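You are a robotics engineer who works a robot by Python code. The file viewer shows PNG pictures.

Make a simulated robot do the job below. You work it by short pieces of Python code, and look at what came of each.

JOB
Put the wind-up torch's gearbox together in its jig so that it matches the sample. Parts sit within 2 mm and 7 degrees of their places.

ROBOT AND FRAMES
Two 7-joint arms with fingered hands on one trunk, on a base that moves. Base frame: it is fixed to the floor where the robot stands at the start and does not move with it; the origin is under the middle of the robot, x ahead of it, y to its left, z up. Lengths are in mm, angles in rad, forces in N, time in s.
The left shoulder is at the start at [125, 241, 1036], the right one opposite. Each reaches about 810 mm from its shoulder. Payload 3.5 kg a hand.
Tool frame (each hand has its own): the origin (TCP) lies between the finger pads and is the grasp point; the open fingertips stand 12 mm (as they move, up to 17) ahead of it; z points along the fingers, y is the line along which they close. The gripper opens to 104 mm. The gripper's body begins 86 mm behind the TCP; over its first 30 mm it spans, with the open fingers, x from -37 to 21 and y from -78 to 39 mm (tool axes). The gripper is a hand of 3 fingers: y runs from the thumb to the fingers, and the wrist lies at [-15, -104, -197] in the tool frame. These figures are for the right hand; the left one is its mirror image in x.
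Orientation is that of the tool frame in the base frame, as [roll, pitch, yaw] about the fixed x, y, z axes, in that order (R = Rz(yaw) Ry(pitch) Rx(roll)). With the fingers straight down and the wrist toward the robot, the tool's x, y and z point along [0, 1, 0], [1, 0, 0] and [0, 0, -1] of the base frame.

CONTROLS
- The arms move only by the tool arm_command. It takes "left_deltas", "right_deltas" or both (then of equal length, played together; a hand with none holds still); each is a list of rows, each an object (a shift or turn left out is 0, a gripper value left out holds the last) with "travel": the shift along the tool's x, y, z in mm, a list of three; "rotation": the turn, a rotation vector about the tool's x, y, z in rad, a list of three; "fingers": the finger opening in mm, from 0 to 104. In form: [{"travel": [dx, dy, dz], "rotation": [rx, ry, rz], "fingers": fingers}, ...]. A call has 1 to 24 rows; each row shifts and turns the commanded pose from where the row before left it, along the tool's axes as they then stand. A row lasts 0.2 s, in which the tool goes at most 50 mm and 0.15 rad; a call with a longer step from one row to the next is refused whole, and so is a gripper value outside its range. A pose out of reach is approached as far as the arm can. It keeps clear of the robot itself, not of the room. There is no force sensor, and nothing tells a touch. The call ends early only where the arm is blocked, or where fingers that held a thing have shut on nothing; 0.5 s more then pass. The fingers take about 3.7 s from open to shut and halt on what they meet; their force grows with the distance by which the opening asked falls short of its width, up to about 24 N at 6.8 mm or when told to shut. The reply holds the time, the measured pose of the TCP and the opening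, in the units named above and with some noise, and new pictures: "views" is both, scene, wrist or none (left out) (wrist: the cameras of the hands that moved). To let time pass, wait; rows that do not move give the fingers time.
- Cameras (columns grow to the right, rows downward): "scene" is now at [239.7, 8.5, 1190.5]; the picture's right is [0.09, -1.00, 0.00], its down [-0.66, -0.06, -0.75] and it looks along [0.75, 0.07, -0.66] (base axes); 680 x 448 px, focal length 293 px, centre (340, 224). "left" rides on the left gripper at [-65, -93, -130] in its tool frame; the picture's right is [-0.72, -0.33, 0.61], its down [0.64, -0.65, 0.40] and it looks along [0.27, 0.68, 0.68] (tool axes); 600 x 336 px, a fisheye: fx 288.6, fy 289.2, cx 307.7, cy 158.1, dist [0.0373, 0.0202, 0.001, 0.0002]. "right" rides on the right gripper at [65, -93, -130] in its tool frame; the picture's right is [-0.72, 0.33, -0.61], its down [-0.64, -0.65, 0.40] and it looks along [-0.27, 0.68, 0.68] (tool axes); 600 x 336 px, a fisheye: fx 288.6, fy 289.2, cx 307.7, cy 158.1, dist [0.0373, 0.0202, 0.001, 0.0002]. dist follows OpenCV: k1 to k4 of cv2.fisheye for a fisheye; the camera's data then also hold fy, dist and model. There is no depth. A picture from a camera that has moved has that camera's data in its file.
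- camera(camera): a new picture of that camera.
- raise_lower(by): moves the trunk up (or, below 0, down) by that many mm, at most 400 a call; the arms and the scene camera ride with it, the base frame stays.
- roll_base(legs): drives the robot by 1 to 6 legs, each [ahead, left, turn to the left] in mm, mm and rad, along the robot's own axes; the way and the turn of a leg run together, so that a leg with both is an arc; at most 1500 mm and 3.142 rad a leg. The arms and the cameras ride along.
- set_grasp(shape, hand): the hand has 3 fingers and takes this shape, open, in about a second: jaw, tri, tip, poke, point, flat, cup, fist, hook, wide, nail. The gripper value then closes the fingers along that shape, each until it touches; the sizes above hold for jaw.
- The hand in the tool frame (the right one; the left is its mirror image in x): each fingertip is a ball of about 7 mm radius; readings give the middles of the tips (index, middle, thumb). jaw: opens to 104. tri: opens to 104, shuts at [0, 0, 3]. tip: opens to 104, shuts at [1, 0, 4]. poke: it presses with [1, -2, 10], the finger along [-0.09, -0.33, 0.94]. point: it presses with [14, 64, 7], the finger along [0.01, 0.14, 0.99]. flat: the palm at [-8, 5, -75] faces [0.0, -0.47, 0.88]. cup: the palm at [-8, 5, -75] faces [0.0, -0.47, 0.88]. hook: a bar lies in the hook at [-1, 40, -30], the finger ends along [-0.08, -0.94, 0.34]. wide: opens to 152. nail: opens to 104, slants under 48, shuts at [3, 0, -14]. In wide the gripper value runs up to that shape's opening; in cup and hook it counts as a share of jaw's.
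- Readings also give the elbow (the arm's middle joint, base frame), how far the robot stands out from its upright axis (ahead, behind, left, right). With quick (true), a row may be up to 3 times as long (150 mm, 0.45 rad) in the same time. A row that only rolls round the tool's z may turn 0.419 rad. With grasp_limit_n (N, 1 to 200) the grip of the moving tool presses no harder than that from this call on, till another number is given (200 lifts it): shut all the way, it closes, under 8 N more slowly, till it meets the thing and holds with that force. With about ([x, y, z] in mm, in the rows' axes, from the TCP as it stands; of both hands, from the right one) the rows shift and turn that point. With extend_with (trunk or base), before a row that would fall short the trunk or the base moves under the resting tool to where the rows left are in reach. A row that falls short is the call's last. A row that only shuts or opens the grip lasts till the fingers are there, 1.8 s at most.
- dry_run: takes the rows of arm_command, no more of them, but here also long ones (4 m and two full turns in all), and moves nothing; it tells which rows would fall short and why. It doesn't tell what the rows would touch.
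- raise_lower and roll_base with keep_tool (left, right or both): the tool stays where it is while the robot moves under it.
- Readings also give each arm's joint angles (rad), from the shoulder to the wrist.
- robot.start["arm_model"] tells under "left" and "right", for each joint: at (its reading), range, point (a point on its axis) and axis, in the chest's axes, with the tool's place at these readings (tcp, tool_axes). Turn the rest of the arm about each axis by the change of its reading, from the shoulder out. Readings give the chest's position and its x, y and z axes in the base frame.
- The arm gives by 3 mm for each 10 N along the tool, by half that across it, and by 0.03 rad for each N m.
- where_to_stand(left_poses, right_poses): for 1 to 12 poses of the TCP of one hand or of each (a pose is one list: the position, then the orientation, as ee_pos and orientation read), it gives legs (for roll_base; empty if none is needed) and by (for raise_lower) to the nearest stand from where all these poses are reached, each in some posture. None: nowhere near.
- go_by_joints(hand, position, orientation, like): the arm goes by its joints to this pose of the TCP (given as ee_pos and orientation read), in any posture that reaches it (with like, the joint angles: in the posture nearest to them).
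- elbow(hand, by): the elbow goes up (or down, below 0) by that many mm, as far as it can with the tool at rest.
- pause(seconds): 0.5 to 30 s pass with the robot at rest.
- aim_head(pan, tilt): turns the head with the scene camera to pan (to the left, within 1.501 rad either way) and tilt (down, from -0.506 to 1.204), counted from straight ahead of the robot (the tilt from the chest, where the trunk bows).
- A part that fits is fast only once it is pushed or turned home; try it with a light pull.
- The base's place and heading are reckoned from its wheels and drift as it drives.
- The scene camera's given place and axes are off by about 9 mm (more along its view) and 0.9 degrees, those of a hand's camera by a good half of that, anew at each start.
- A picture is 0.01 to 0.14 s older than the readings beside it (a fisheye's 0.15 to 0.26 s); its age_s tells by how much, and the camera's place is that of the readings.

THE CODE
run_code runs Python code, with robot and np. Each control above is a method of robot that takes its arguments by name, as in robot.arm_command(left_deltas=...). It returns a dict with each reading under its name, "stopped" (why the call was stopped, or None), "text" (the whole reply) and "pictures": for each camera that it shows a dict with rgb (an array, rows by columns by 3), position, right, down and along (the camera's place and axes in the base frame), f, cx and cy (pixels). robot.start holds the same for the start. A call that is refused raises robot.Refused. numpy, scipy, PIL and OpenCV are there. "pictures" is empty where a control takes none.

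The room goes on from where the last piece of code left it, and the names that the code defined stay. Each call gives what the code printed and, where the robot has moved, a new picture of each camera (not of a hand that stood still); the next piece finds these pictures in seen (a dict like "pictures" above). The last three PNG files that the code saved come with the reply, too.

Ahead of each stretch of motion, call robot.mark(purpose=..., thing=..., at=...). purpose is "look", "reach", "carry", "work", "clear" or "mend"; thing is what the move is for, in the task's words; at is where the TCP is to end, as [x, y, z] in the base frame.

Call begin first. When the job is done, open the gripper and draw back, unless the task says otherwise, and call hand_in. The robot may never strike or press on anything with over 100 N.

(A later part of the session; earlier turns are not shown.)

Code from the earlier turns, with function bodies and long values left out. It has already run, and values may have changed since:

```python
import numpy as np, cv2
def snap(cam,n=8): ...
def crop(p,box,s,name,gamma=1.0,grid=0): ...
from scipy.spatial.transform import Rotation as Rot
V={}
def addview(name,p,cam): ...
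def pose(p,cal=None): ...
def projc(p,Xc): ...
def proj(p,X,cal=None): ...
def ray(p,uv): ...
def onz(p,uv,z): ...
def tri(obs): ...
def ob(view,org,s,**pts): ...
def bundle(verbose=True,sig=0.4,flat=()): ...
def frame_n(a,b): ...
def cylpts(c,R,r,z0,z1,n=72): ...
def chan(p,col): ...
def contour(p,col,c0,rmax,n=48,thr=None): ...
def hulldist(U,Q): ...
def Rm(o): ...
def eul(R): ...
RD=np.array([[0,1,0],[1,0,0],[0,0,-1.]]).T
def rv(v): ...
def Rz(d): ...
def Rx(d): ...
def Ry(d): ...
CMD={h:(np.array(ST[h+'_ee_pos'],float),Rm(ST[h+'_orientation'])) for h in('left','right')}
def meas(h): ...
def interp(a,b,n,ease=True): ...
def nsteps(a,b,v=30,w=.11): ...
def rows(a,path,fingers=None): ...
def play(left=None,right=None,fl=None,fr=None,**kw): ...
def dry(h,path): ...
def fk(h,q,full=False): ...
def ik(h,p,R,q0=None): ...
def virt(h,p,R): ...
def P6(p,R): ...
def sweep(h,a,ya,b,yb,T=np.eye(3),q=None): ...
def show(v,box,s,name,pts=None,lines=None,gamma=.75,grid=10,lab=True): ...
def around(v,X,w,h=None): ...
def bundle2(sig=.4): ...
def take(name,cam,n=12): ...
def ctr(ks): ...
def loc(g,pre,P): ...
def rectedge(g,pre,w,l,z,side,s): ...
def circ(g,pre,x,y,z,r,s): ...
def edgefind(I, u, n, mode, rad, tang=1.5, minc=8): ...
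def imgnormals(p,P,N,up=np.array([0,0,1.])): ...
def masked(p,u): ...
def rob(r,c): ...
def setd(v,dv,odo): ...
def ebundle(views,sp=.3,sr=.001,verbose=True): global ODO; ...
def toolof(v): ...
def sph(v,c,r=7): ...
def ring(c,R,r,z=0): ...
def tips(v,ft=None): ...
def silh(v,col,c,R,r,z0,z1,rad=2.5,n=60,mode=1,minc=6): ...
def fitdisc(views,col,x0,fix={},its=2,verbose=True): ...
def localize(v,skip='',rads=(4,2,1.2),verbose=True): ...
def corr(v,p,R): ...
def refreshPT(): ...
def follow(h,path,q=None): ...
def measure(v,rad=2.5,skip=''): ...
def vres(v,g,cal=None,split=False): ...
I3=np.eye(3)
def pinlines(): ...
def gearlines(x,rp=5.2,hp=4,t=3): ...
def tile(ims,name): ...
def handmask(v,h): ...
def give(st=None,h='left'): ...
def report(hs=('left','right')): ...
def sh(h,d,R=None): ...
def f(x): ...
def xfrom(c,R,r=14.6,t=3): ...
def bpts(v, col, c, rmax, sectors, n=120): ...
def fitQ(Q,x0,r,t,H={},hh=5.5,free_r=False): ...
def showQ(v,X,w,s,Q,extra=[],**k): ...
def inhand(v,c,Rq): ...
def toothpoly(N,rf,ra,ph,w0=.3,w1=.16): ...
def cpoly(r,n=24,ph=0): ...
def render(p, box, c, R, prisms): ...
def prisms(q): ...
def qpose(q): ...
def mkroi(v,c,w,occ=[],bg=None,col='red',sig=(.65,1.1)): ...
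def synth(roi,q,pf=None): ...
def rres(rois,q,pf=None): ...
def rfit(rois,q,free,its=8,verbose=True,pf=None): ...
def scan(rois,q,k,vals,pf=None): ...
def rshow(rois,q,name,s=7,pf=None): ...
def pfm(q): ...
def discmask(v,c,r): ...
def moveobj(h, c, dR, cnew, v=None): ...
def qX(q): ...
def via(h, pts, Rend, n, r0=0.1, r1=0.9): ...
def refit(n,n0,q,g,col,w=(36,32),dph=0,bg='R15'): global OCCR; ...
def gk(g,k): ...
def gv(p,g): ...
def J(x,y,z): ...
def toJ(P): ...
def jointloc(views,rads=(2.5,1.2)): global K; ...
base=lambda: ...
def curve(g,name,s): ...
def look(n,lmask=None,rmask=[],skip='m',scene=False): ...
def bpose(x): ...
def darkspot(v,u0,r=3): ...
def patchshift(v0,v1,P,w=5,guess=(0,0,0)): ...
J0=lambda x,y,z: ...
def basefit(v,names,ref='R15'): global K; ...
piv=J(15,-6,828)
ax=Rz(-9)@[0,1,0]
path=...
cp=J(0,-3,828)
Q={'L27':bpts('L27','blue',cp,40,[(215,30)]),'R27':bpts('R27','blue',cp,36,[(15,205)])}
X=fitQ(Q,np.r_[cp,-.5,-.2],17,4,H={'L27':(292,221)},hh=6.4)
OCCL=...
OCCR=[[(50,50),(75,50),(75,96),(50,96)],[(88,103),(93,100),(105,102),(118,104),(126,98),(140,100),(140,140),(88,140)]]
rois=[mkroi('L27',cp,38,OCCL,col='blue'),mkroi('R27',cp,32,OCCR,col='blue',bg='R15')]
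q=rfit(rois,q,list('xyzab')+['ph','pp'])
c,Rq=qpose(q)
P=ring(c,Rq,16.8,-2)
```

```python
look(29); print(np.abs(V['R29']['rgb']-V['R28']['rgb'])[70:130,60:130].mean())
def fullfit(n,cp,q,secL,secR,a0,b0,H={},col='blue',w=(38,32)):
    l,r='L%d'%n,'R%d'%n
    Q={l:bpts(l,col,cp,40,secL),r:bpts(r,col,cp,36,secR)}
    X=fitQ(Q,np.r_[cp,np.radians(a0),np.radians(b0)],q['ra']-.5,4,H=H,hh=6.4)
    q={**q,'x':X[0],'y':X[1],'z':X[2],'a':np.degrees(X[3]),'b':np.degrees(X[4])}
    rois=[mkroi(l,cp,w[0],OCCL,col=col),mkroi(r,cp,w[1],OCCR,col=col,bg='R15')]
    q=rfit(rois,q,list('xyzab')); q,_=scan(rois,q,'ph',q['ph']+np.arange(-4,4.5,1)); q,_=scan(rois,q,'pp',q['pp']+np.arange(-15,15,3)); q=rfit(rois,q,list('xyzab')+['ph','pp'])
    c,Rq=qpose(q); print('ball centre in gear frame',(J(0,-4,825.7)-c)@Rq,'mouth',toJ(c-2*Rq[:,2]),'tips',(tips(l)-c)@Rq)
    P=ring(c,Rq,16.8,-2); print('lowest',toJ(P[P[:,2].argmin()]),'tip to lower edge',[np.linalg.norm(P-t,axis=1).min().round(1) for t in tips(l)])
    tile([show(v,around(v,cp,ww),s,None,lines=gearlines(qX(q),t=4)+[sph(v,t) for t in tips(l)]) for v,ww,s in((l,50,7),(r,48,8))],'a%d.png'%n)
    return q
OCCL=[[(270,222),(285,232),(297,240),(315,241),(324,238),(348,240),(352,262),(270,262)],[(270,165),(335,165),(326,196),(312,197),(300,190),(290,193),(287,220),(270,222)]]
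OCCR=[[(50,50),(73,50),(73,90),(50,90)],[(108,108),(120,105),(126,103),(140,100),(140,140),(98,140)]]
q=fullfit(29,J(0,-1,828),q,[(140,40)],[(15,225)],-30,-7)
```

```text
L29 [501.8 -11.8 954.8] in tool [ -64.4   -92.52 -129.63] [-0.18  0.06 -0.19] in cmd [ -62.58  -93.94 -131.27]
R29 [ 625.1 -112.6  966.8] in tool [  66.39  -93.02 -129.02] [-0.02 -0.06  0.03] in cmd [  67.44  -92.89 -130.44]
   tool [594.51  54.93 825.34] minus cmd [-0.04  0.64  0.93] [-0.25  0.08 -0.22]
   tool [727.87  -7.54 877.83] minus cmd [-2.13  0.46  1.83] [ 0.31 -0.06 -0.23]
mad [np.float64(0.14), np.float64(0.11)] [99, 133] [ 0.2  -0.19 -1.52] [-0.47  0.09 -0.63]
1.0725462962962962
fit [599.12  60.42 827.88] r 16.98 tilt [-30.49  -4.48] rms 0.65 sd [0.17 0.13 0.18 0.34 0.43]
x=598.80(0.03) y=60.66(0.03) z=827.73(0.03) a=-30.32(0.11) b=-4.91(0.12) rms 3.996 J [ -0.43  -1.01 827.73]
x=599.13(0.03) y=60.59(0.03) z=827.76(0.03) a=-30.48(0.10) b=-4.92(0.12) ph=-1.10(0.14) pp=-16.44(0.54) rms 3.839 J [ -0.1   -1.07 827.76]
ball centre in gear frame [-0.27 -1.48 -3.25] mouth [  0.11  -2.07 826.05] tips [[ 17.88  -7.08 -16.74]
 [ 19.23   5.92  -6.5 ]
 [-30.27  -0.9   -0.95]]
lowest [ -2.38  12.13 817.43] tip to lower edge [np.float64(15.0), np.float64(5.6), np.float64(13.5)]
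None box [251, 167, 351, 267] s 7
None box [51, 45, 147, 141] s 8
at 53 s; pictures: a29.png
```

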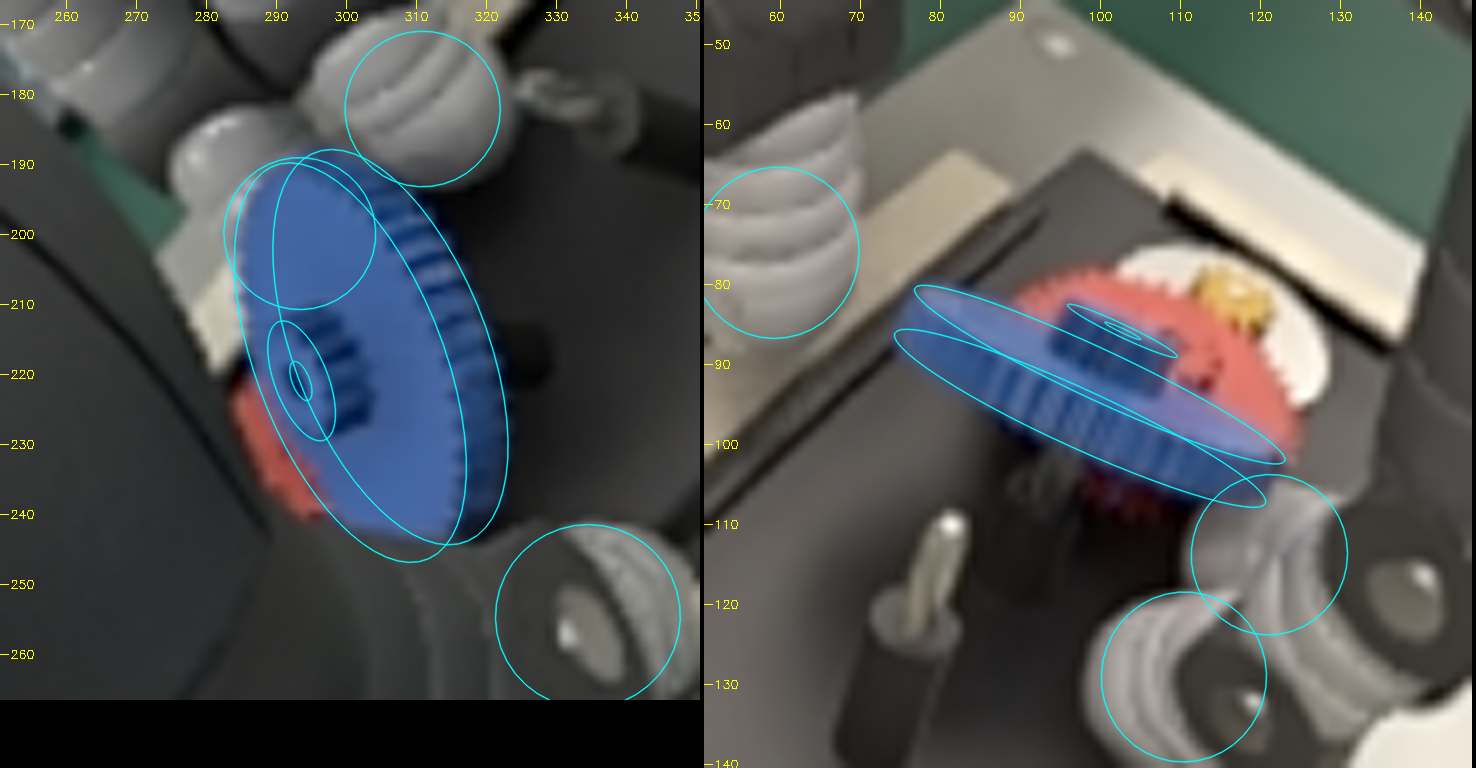

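```python
c,Rq=qpose(q); Rq2=frame_n(np.radians(-30.5),0); Rg=Rq2@Rz(-10)@RD; pg=c-Rg@[2.3,-.5,5.6]
tgt=corr('L29',pg,Rg)
p1=[sh('left',[x,0,z]) for x,z in((.7,.3),(1.6,.7),(2.6,1),(3.4,1.2))]
path=p1+interp(p1[-1],tgt,7)+[tgt]*2
o=follow('left',path); print(o[-1][0],o[-1][2][3]); print(dry('left',path))
for p,R in path[3:11]: print(((np.array([[-6,29.5,4],[11,29.5,4],[0,-31,3]])@R.T+p-c)@Rq2).round(1).tolist())
r=play(left=path,fl=[38.5,42,46]+[None]*(len(path)-3))
look(30)
tile([show(v,around(v,c,ww),s,None,lines=gearlines(qX(q),t=4)) for v,ww,s in(('L30',55,7),('R30',48,8))],'a30.png'); print([toJ(x) for x in tips('L30')])
```

```text
[ 1.53  0.91 -1.41  2.37  0.69 -1.02  1.61] [432.65 460.02 972.8 ]
every row is in reach
left fingertips at the last pose, as now bent (base frame): [[623.0, 50.0, 835.0], [625.0, 65.0, 826.0], [575.0, 63.0, 828.0]]
[[26.6, -8.8, -16.4], [29.3, 4.4, -6.0], [-31.9, -0.1, -2.6]]
[[26.8, -9.5, -14.9], [29.5, 4.4, -5.5], [-31.8, 0.4, -2.2]]
[[27.1, -10.3, -12.7], [29.7, 4.4, -4.6], [-31.6, 1.0, -1.5]]
[[27.4, -11.3, -10.0], [30.0, 4.2, -3.6], [-31.3, 1.6, -0.9]]
[[27.6, -12.1, -6.9], [30.4, 4.0, -2.4], [-31.1, 2.1, -0.2]]
[[27.9, -12.7, -3.9], [30.7, 3.8, -1.2], [-30.8, 2.5, 0.5]]
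[[28.1, -13.2, -1.3], [30.9, 3.6, -0.2], [-30.6, 2.8, 1.0]]
[[28.2, -13.4, 0.5], [31.1, 3.4, 0.6], [-30.4, 2.9, 1.4]]
left cmd [599.26  60.77 832.85] meas-cmd [-0.16  0.53  0.55] fk-cmd [1.19 1.6  0.23] [ 0.03 -0.05 -0.34] w 46.1 [[-6.2, 30.5, 3.7], [10.6, 29.6, 3.5], [0.2, -30.0, 3.7]] q [1.529, 0.913, -1.398, 2.372, 0.702, -1.025, 1.6]
t 56.0 stopped None chest [218.4, -0.0, 1041.5]
L30 [497.   85.5 968.7] in tool [ -64.54  -91.77 -129.34] [-0.24  0.04 -0.28] in cmd [ -63.8   -92.3  -130.13]
R30 [ 625.3 -112.7  966.7] in tool [  66.27  -93.08 -129.05] [-0.02 -0.06  0.05] in cmd [  67.22  -92.95 -130.35]
   tool [598.85  62.34 832.89] minus cmd [-0.41  1.57  0.04] [ 0.28  0.18 -0.22]
   tool [728.07  -7.47 877.68] minus cmd [-1.93  0.53  1.68] [ 0.34  0.   -0.23]
mad [np.float64(0.1), np.float64(0.1)] [127, 141] [-0.82  0.02 -0.45] [-0.38  0.21 -0.64]
None box [263, 164, 373, 274] s 7
None box [50, 45, 146, 141] s 8
[array([ 29.01,  -9.75, 835.33]), array([ 30.37,   4.89, 827.16]), array([-30.07,   2.18, 827.03])]
at 56 s; pictures: scene, left, a30.png
```

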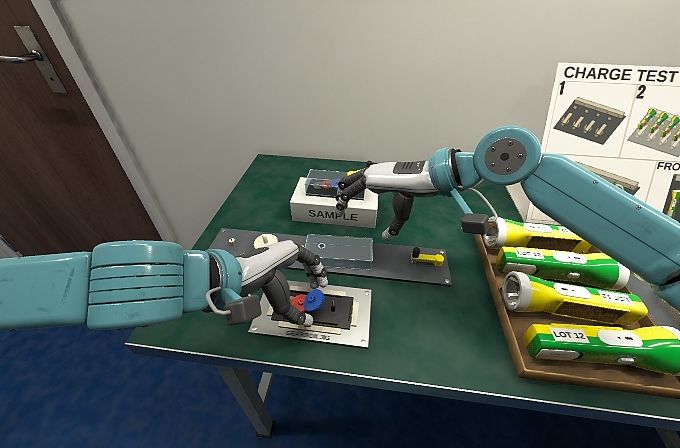

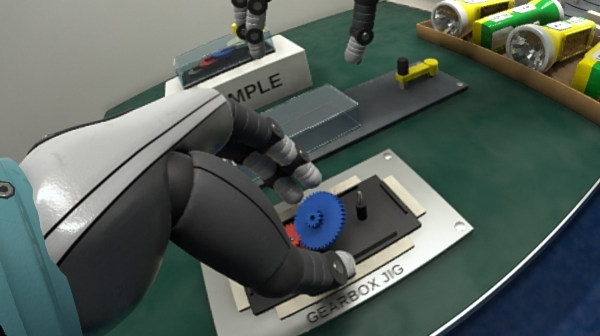

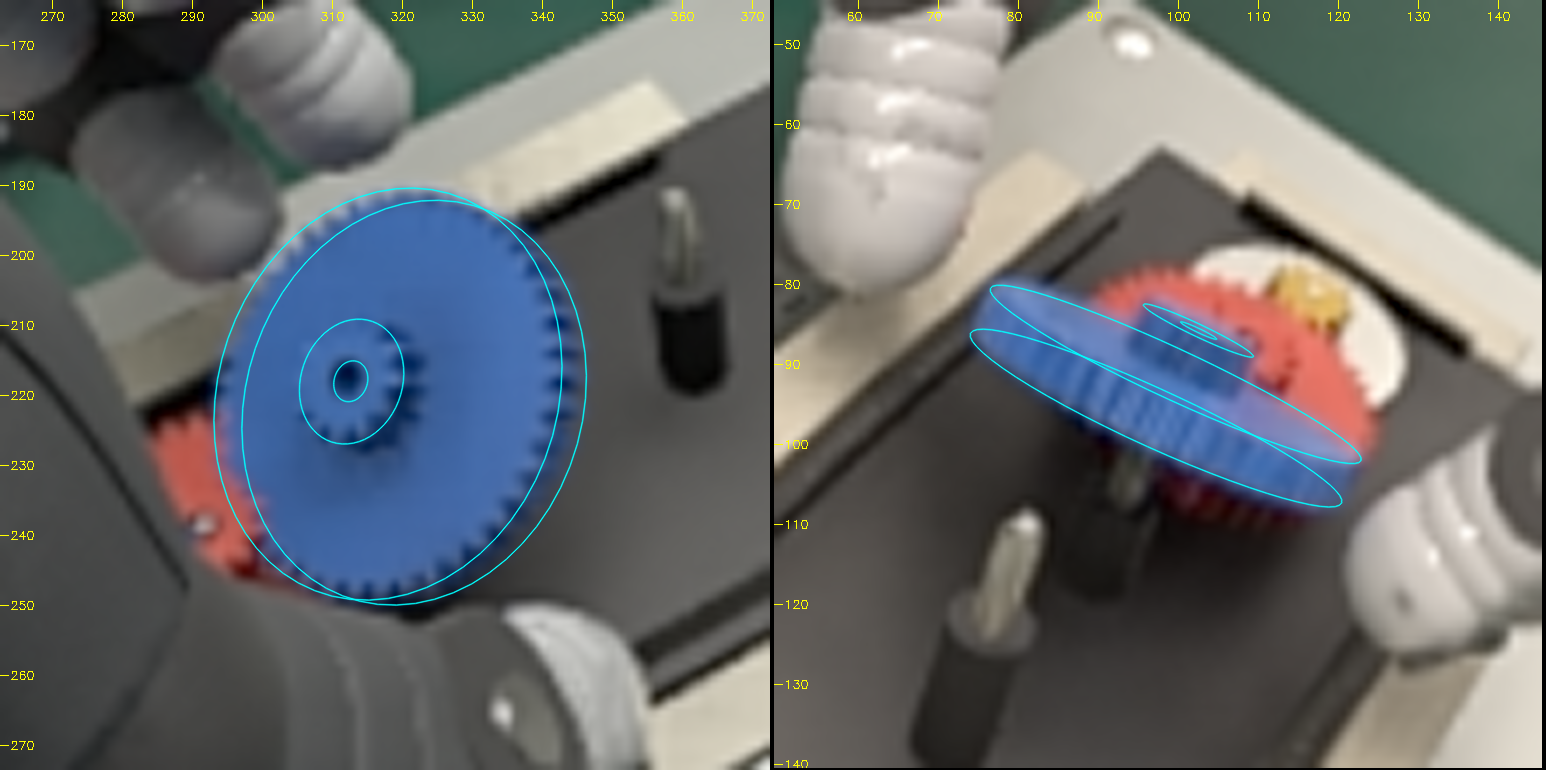

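```python
OCCL=[[(270,240),(293,245),(310,250),(333,248),(352,250),(352,270),(270,270)],[(270,165),(335,165),(328,188),(312,190),(302,198),(293,210),(290,226),(270,226)]]
OCCR=[[(45,50),(76,50),(73,82),(45,85)],[(121,110),(128,102),(140,100),(140,140),(120,140)]]
rois=[mkroi('L30',c,38,OCCL,col='blue'),mkroi('R30',c,32,OCCR,col='blue',bg='R15')]
q=rfit(rois,q,list('xyzab')+['ph','pp']); c,Rq=qpose(q)
Rg=Rq@Rz(-10)@RD; pg=c-Rg@[2.3,-.3,5.0]
tgt=corr('L30',pg,Rg); print(tgt[0]-CMD['left'][0])
r=play(left=interp(CMD['left'],tgt,2)+[tgt]*3,fl=36)
look(31); print('gear in tool',inhand('L31',c,Rq)[0],(tips('L31')-c)@Rq)
tile([show(v,around(v,c,ww),s,None,lines=gearlines(qX(q),t=4)+[sph(v,t) for t in tips('L31')]) for v,ww,s in(('L31',55,7),('R31',48,8))],'a31.png')
```

```text
x=599.01(0.03) y=60.71(0.02) z=827.72(0.03) a=-30.30(0.12) b=-3.26(0.12) ph=-1.02(0.11) pp=-15.52(0.58) rms 4.938 J [ -0.22  -0.95 827.72]
[-0.25 -1.11  0.3 ]
left cmd [599.01  59.66 833.16] meas-cmd [ 1.19 -0.06 -0.86] fk-cmd [ 1.59  1.29 -1.14] [ 0.03 -0.03 -0.23] w 35.6 [[-6.4, 26.2, 3.6], [11.0, 25.0, 4.6], [0.3, -24.7, 3.2]] q [1.491, 0.911, -1.398, 2.403, 0.586, -1.044, 1.644]
t 57.1 stopped None chest [218.4, -0.0, 1041.5]
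L31 [490.1  83.4 961.8] in tool [ -64.11  -92.16 -129.83] [-0.16 -0.01 -0.12] in cmd [ -63.19  -91.33 -129.  ]
R31 [ 625.2 -112.6  966.8] in tool [  66.36  -93.11 -129.06] [-0.02 -0.06  0.03] in cmd [  67.35  -92.86 -130.42]
   tool [599.    60.89 832.25] minus cmd [-0.01  1.23 -0.9 ] [ 0.04  0.09 -0.1 ]
   tool [728.16  -7.47 877.63] minus cmd [-1.84  0.53  1.63] [ 0.34  0.01 -0.23]
mad [np.float64(0.09), np.float64(0.1)] [125, 146] [-1.76  0.22 -0.54] [-0.18  0.1  -0.78]
gear in tool [ 2.08 -0.62  3.99] [[ 24.95 -12.97   0.5 ]
 [ 26.77   4.37  -0.56]
 [-24.03   2.4    0.72]]
None box [261, 166, 371, 276] s 7
None box [50, 45, 146, 141] s 8
at 57 s; pictures: scene, left, a31.png
```

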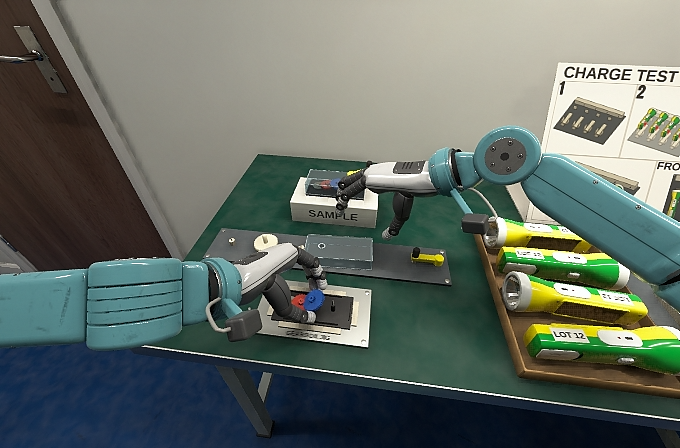

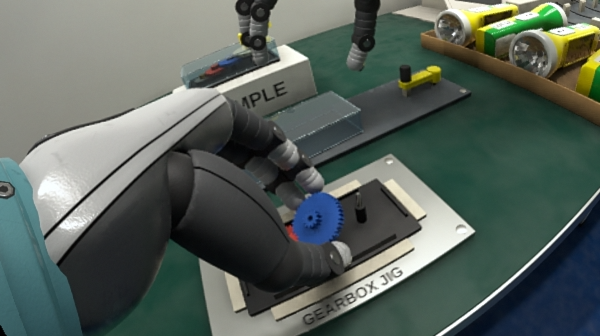

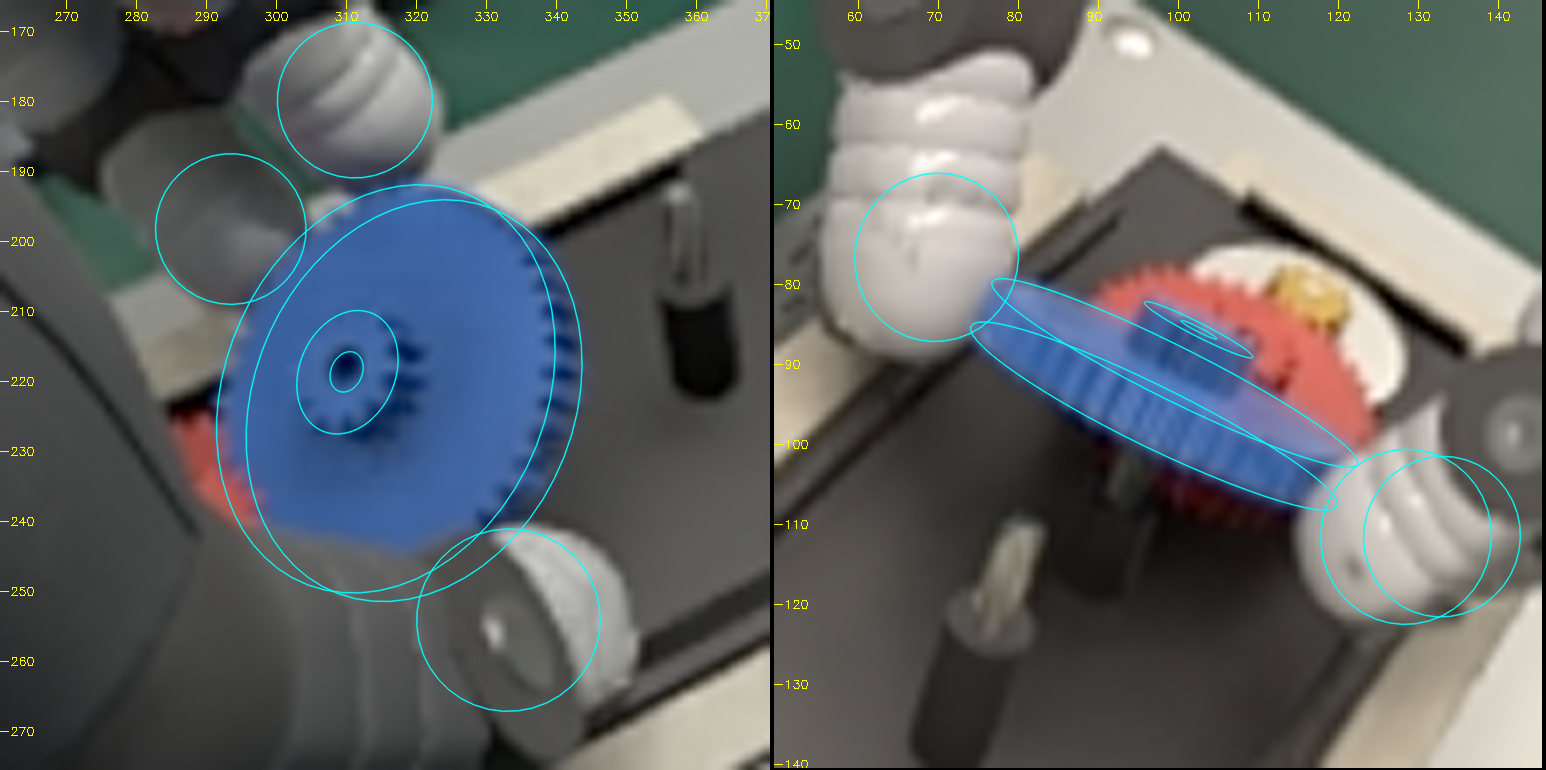

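```python
t,R=toolof('L31'); tgt=sh('left',R@[-.2,-1.1,-1.4])
r=play(left=[tgt]*6,fl=[None,None,0,None,None,None],grasp_limit_n=5)
look(32)
OCCL=[[(280,230),(293,236),(315,239),(324,234),(336,234),(348,240),(352,262),(280,262)],[(280,180),(329,180),(328,195),(320,198),(308,201),(303,210),(294,220),(280,220)]]
OCCR=[[(45,50),(86,50),(85,82),(75,92),(45,92)],[(108,104),(115,96),(140,90),(140,140),(108,140)]]
rois=[mkroi('L32',c,38,OCCL,col='blue'),mkroi('R32',c,32,OCCR,col='blue',bg='R15')]
q=rfit(rois,q,list('xyzab')); q,_=scan(rois,q,'ph',q['ph']+np.arange(-4,4.5,1)); q=rfit(rois,q,list('xyzab')+['ph','pp']); c,Rq=qpose(q)
print('gear in tool',inhand('L32',c,Rq)[0],(tips('L32')-c)@Rq,'ball',(J(0,-4,825.7)-c)@Rq)
tile([show(v,around(v,c,ww),s,None,lines=gearlines(qX(q),t=4)+[sph(v,t) for t in tips('L32')]) for v,ww,s in(('L32',55,7),('R32',48,8))],'a32.png')
```

```text
left cmd [597.82  60.35 834.3 ] meas-cmd [0.58 0.75 0.8 ] fk-cmd [ 1.21 -0.   -0.08] [-0.02 -0.05 -0.36] w 27.5 [[-6.4, 19.8, 3.7], [12.6, 21.2, 3.8], [-1.4, -20.8, 3.1]] q [1.518, 0.913, -1.421, 2.409, 0.588, -1.04, 1.66]
t 59.4 stopped None chest [218.3, 0.1, 1041.6]
L32 [486.7  83.9 963.4] in tool [ -64.68  -93.77 -128.38] [-0.17  0.08 -0.15] in cmd [ -63.99  -93.4  -129.43]
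R32 [ 625.2 -112.6  966.8] in tool [  66.36  -93.11 -129.06] [-0.02 -0.06  0.04] in cmd [  67.35  -92.86 -130.42]
   tool [597.97  60.9  834.11] minus cmd [ 0.15  0.55 -0.19] [ 0.01  0.07 -0.13]
   tool [728.17  -7.45 877.56] minus cmd [-1.83  0.55  1.56] [ 0.36  0.02 -0.22]
mad [np.float64(0.09), np.float64(0.09)] [124, 162] [ 0.58 -0.16 -0.33] [-0.12  0.07 -0.86]
x=598.54(0.04) y=60.33(0.03) z=828.38(0.03) a=-30.73(0.16) b=-0.60(0.23) rms 4.821 J [ -0.67  -1.35 828.38]
x=598.55(0.04) y=60.50(0.03) z=828.24(0.03) a=-30.65(0.14) b=-1.13(0.22) ph=1.85(0.15) pp=-12.74(0.55) rms 4.587 J [ -0.67  -1.18 828.24]
gear in tool [ 2.65 -0.21  5.28] [[ 17.95 -12.56   2.25]
 [ 22.8    5.87   2.35]
 [-21.05  -0.22   1.39]] ball [ 0.48 -1.15 -3.64]
None box [261, 166, 371, 276] s 7
None box [50, 45, 146, 141] s 8
at 59 s; pictures: scene, left, a32.png
```

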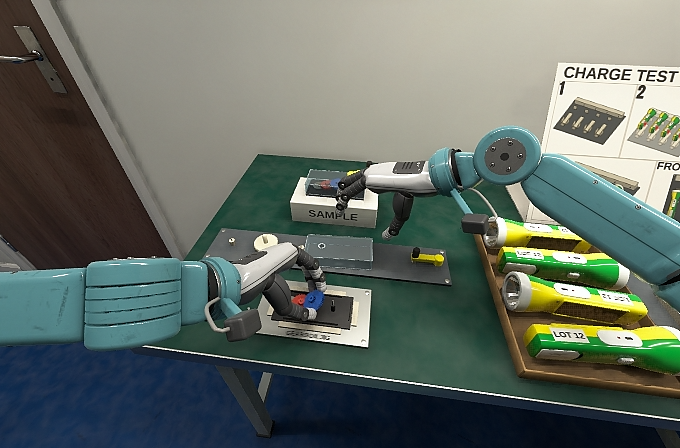

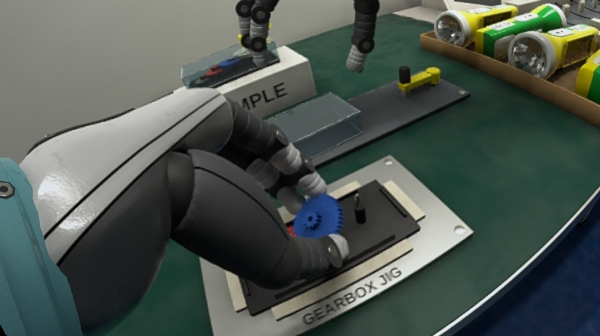

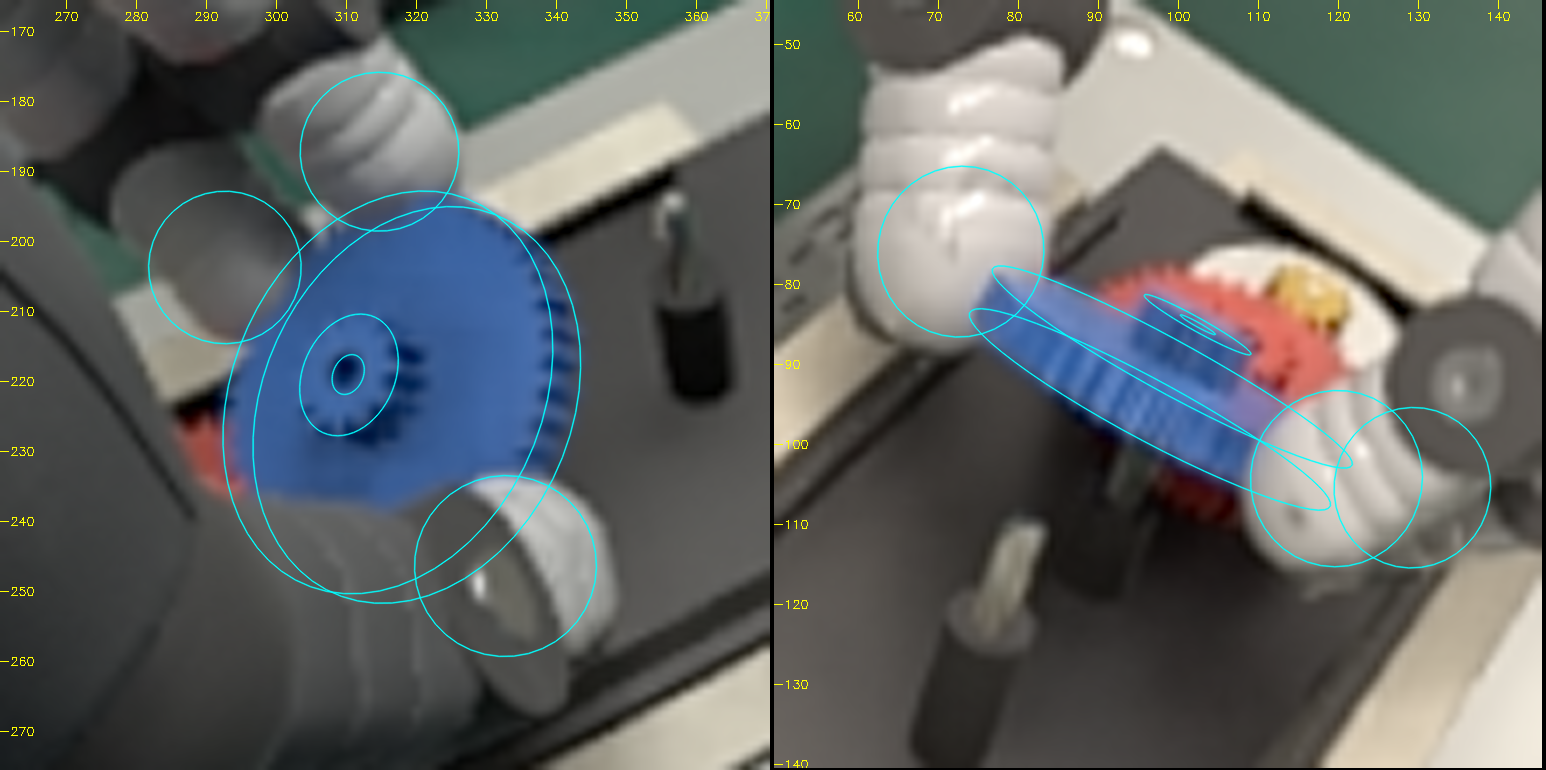

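```python
g32=inhand('L32',c,Rq); cn=J(0,-4,830.6); w=Rot.from_matrix(Rz(-2.9)@Rq.T).as_rotvec()
path=[moveobj('left',c,rv(w*s),c+(cn-c)*s+[0,0,z],'L32') for s,z in((0,1.5),(.08,3),(.25,3.2),(.47,3),(.69,2.4),(.88,1.6),(1,.8),(1,0),(1,0),(1,0),(1,0))]
robot.mark(purpose='mend',thing='blue gear',at=[float(x) for x in path[-1][0]-[0,0,10]])
r=play(left=path)
look(33)
basefit('R33',['P3base','ribNR','ribR1','ribR2','cNR','cFR','cNL'],ref='R5')
OCCR=[[(55,52),(83,52),(83,76),(75,85),(68,90),(55,90)],[(99,132),(100,112),(107,104),(116,101),(118,92),(140,90),(140,132)],cpoly(5)+[80,112]]
q.update(x=cn[0],y=cn[1],z=cn[2]); q=refit(33,33,q,g32,'blue',dph=-2.9); c,Rq=qpose(q); print('mouth',toJ(c-2*Rq[:,2]))
```

```text
left cmd [598.34  54.48 836.05] meas-cmd [-0.64  0.72  0.45] fk-cmd [1.57 1.42 0.04] [ 0.04 -0.18 -0.2 ] w 27.6 [[-5.5, 19.4, 2.9], [12.6, 21.2, 3.8], [0.7, -20.8, 2.7]] q [1.796, 0.552, -1.522, 2.283, 0.843, -1.566, 1.473]
t 61.7 stopped None chest [218.5, 0.1, 1041.3]
L33 [487.5  13.2 960.5] in tool [ -65.56  -92.14 -128.44] [-0.13 -0.08 -0.2 ] in cmd [ -64.71  -93.37 -128.73]
R33 [ 625.3 -112.6  966.8] in tool [  66.27  -93.08 -129.05] [-0.01 -0.06  0.03] in cmd [  67.25  -92.83 -130.41]
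   tool [598.32  54.98 835.85] minus cmd [-0.02  0.5  -0.2 ] [ 0.01 -0.1  -0.04]
   tool [728.13  -7.54 877.78] minus cmd [-1.87  0.46  1.78] [ 0.34 -0.01 -0.23]
mad [np.float64(0.12), np.float64(0.08)] [118, 147] [ 0.02  0.59 -0.42] [-0.33  0.04 -0.64]
P3base [0.58 0.22] 0.14
ribNR [0.51 0.29] 0.23
ribR1 [0.61 0.31] 0.16
ribR2 [0.68 0.28] 0.19
cNR [0.46 0.34] 0.07
cFR [0.52 0.25] 0.09
cNL [0.64 0.37] 0.07
K [ 0.6   0.27 -0.05] 0.08422757616666833
by own camera [ -0.43  -4.03 830.59]
x=598.85(0.02) y=57.93(0.02) z=830.79(0.02) a=-1.90(0.08) b=-0.31(0.13) ph=-2.69(0.09) pp=-17.12(0.39) rms 3.56 J [ -0.54  -3.71 830.79]
None box [272, 177, 360, 265] s 8
None box [54, 48, 142, 136] s 8
mouth [ -0.53  -3.78 828.8 ]
at 62 s; pictures: scene, left, a33.png
```

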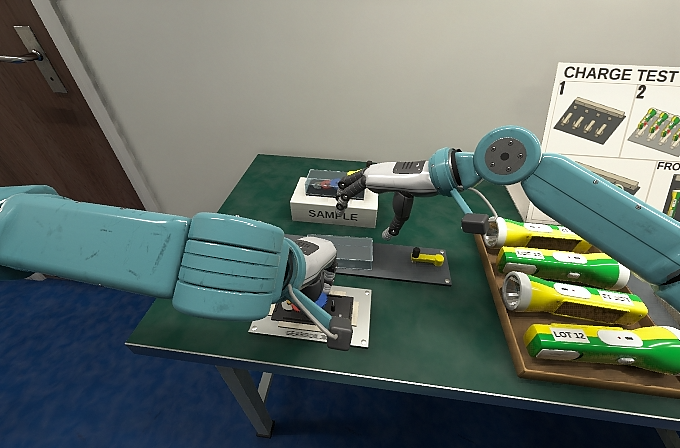

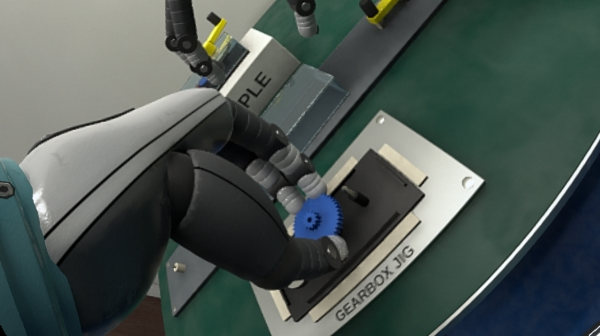

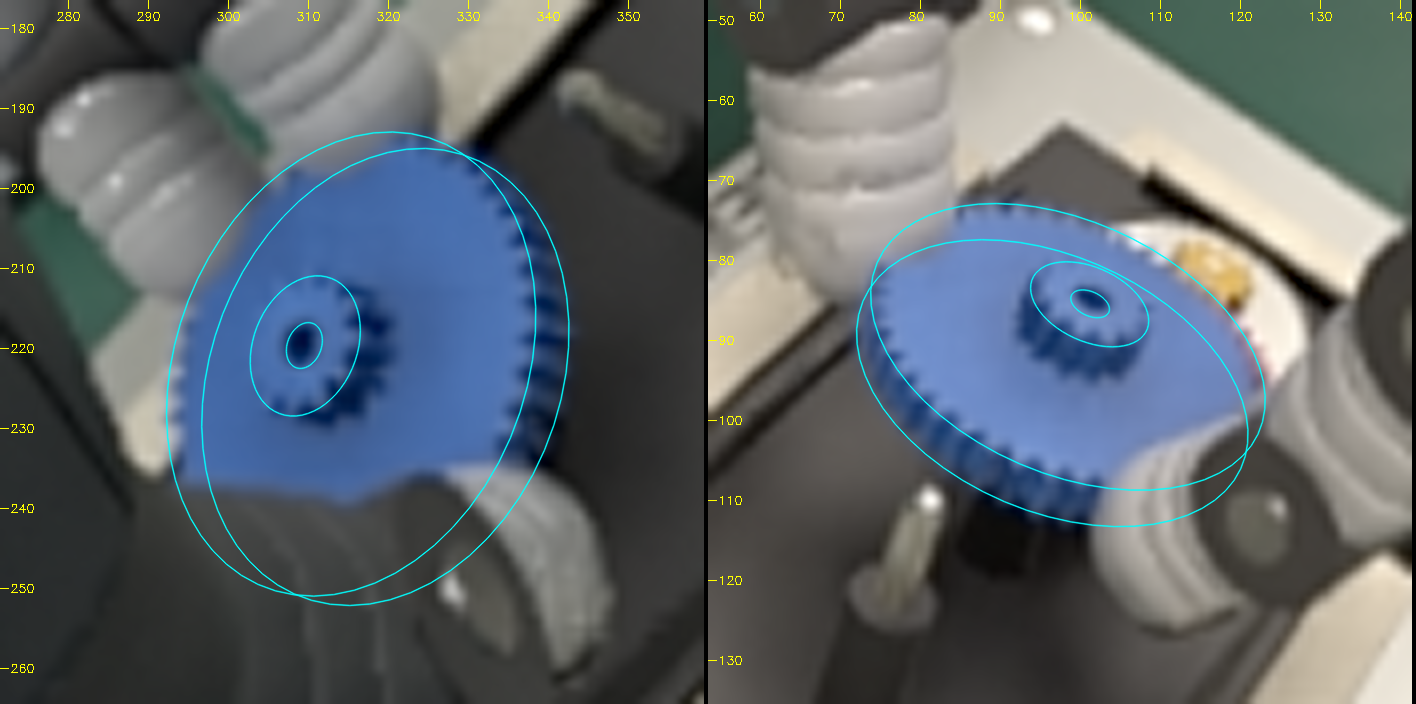

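```python
def step(n,q,ypin,zm,level=True,col='blue',w=(36,32),gain=1,rows_=2):
    c,Rq=qpose(q); v='L%d'%(n-1); g=inhand(v,c,Rq); m=c-2*Rq[:,2]; mn=J(0,ypin,zm); mn[:2]=m[:2]+gain*(mn[:2]-m[:2])
    tgt=moveobj('left',m,Rq.T if level else I3,mn,v)
    play(left=interp(CMD['left'],tgt,rows_,False)+[tgt]*2)
    look(n); q=refit(n,n-1,q,g,col,w); c,Rq=qpose(q); print('MOUTH',toJ(c-2*Rq[:,2]))
    return q
q=step(34,q,-4,827.3)
```

```text
left cmd [598.9   54.   834.46] meas-cmd [0.4  1.   1.24] fk-cmd [2.   0.72 0.26] [-0.2  -0.32 -0.2 ] w 27.2 [[-5.5, 19.4, 2.9], [11.0, 21.0, 3.5], [-1.3, -20.5, 2.8]] q [1.803, 0.527, -1.529, 2.264, 0.852, -1.588, 1.464]
t 62.6 stopped None chest [218.5, 0.1, 1041.3]
L34 [489.1   8.6 958.4] in tool [ -65.73  -92.52 -128.34] [-0.03  0.06 -0.16] in cmd [ -64.62  -92.99 -129.05]
R34 [ 625.3 -112.5  966.8] in tool [  66.27  -93.08 -129.05] [-0.02 -0.06  0.03] in cmd [  67.28  -92.74 -130.38]
   tool [599.16  54.05 834.78] minus cmd [0.27 0.05 0.32] [-0.13 -0.26  0.01]
   tool [728.16  -7.53 877.58] minus cmd [-1.84  0.47  1.58] [ 0.33  0.01 -0.24]
mad [np.float64(0.14), np.float64(0.09)] [107, 145] [-0.37  0.37 -0.42] [-0.3  -0.01 -0.79]
by own camera [  0.32  -4.45 829.82]
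x=599.13(0.02) y=56.64(0.02) z=829.81(0.02) a=-0.34(0.08) b=-0.22(0.12) ph=-1.59(0.08) pp=-15.83(0.37) rms 3.582 J [ -0.21  -4.98 829.81]
None box [272, 178, 360, 266] s 8
None box [54, 50, 142, 138] s 8
MOUTH [ -0.2   -4.99 827.81]
at 63 s; pictures: scene, a34.png
```

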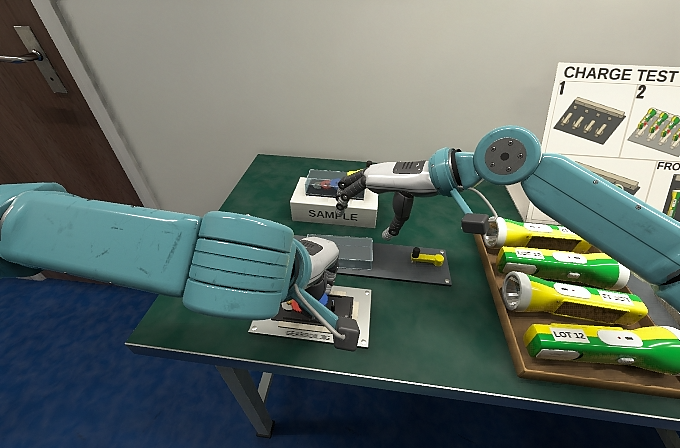

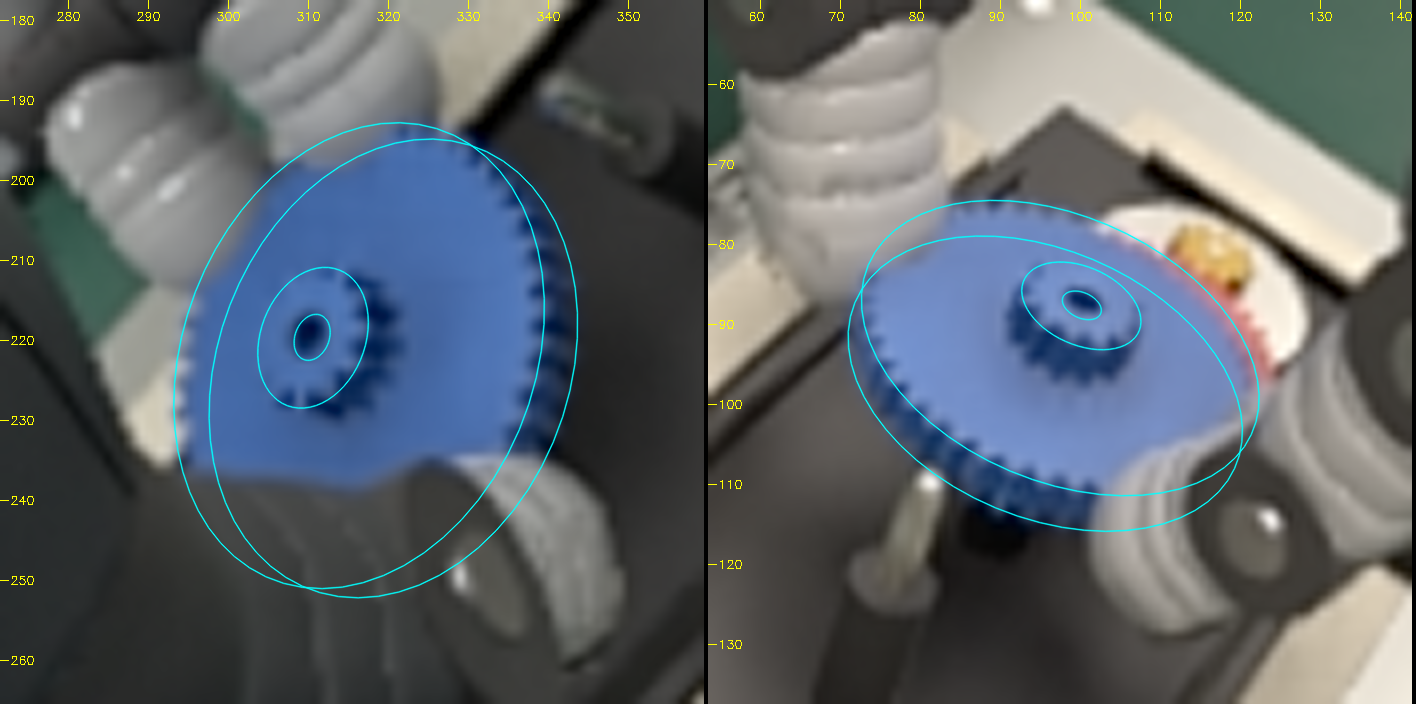

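```python
def step2(n,q,ypin,zm,col='blue',w=(36,32),gain=1,nr=2):
    c,Rq=qpose(q); v='L%d'%(n-1); g=inhand(v,c,Rq); m=c-2*Rq[:,2]; d=J(0,ypin,zm)-m; d[:2]*=gain
    path=[sh('left',d*[1,1,s]) for s in list(np.linspace(0.1,1,nr))+[1]]
    play(left=path)
    look(n); q=refit(n,n-1,q,g,col,w); c,Rq=qpose(q); print('MOUTH',toJ(c-2*Rq[:,2]))
    return q
q=step2(35,q,-4,826.5,gain=.9)
```

```text
left cmd [599.12  54.88 833.15] meas-cmd [0.38 0.02 0.65] fk-cmd [2.31 1.14 0.58] [-0.16 -0.37 -0.07] w 27.2 [[-5.5, 19.4, 2.9], [11.0, 21.0, 3.5], [-1.3, -20.5, 2.8]] q [1.801, 0.531, -1.531, 2.265, 0.848, -1.587, 1.464]
t 63.3 stopped None chest [218.5, -0.0, 1041.3]
L35 [489.5  10.7 958.1] in tool [ -63.49  -92.65 -129.96] [ 0.01  0.11 -0.03] in cmd [ -63.36  -93.08 -130.01]
R35 [ 625.3 -112.6  966.7] in tool [  66.27  -93.08 -129.05] [-0.02 -0.06  0.04] in cmd [  67.25  -92.86 -130.32]
   tool [599.3   55.29 833.98] minus cmd [0.18 0.41 0.82] [-0.17 -0.23  0.01]
   tool [728.13  -7.45 877.64] minus cmd [-1.87  0.55  1.64] [ 0.34  0.01 -0.24]
mad [np.float64(0.15), np.float64(0.09)] [111, 146] [-0.58 -0.39 -0.85] [-0.33  0.15 -0.68]
by own camera [ -0.14  -3.73 829.  ]
x=599.43(0.02) y=58.00(0.02) z=828.92(0.02) a=-0.60(0.09) b=-0.33(0.13) ph=-1.47(0.09) pp=-15.43(0.40) rms 3.709 J [  0.03  -3.61 828.92]
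None box [273, 178, 361, 266] s 8
None box [53, 50, 141, 138] s 8
MOUTH [  0.05  -3.63 826.92]
at 63 s; pictures: scene, a35.png
```

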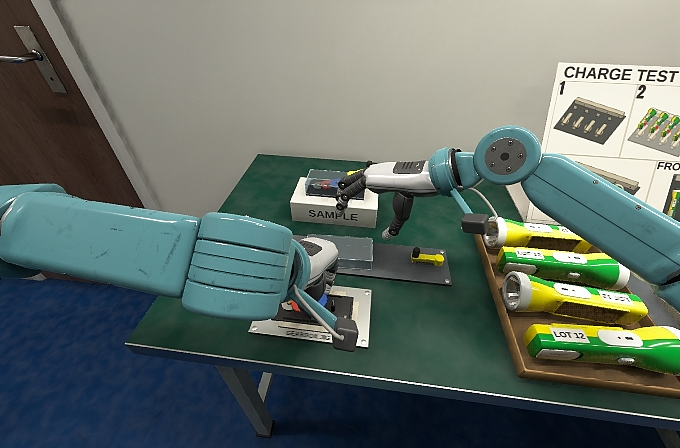

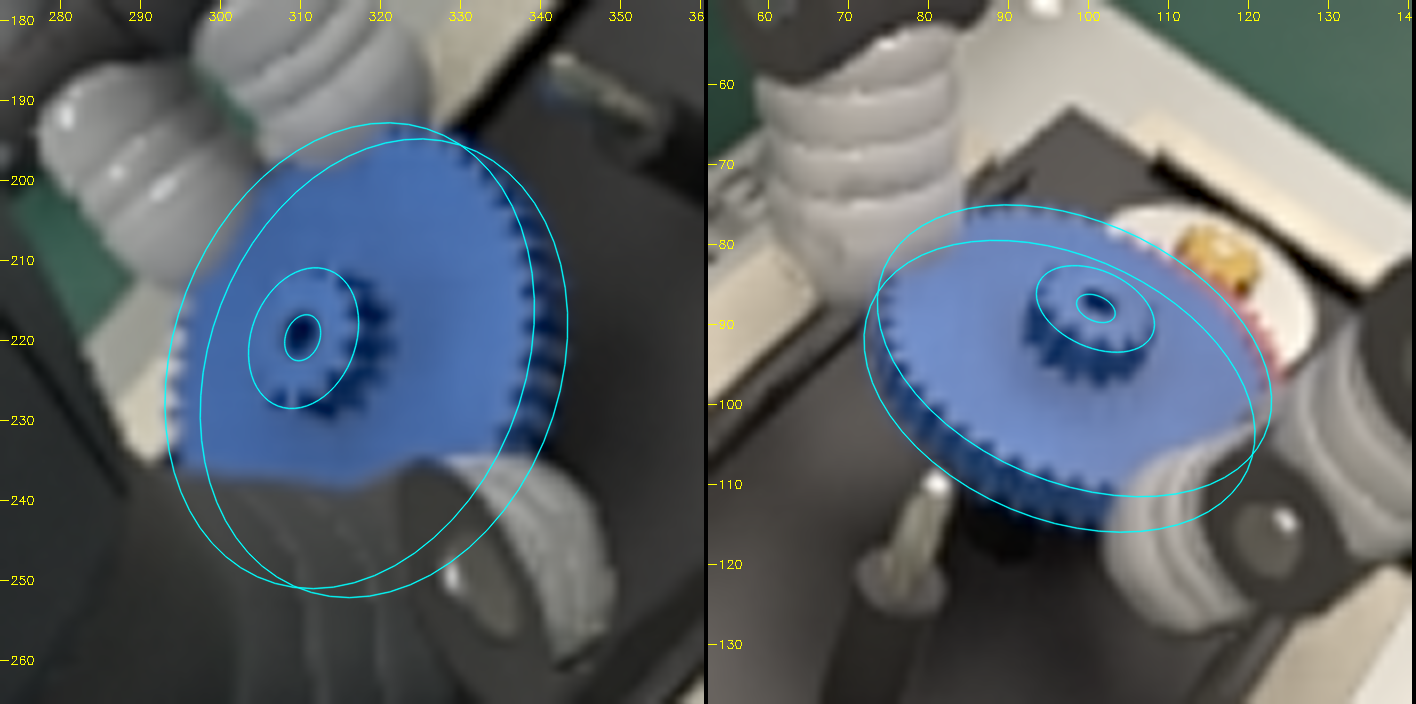

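```python
q=step2(36,q,-4,825.0,gain=.9)
```

```text
left cmd [599.07  54.55 831.23] meas-cmd [ 0.13 -0.35 -0.23] fk-cmd [ 1.64  1.7  -0.95] [-0.07 -0.21 -0.14] w 27.2 [[-5.5, 19.4, 2.9], [11.0, 21.0, 3.5], [-1.3, -20.5, 2.8]] q [1.794, 0.531, -1.536, 2.265, 0.841, -1.585, 1.464]
t 64.0 stopped None chest [218.5, 0.1, 1041.3]
L36 [489.3  10.2 954.8] in tool [ -63.29  -92.74 -129.36] [-0.05  0.15 -0.12] in cmd [ -63.62  -93.21 -128.64]
R36 [ 625.3 -112.6  966.7] in tool [  66.27  -93.08 -129.05] [-0.02 -0.06  0.03] in cmd [  67.25  -92.86 -130.32]
   tool [599.33  55.22 831.32] minus cmd [0.26 0.66 0.09] [-0.16 -0.24  0.01]
   tool [728.16  -7.49 877.59] minus cmd [-1.84  0.51  1.59] [ 0.34  0.02 -0.24]
mad [np.float64(0.12), np.float64(0.09)] [109, 143] [-0.36 -0.01 -0.22] [-0.29  0.1  -0.7 ]
by own camera [  0.07  -3.69 826.27]
x=599.38(0.02) y=57.87(0.02) z=826.37(0.02) a=-0.82(0.11) b=-0.46(0.13) ph=-1.58(0.10) pp=-15.46(0.41) rms 3.739 J [ -0.01  -3.75 826.37]
None box [272, 178, 360, 266] s 8
None box [52, 53, 140, 141] s 8
MOUTH [  0.    -3.78 824.37]
at 64 s; pictures: scene, a36.png
```

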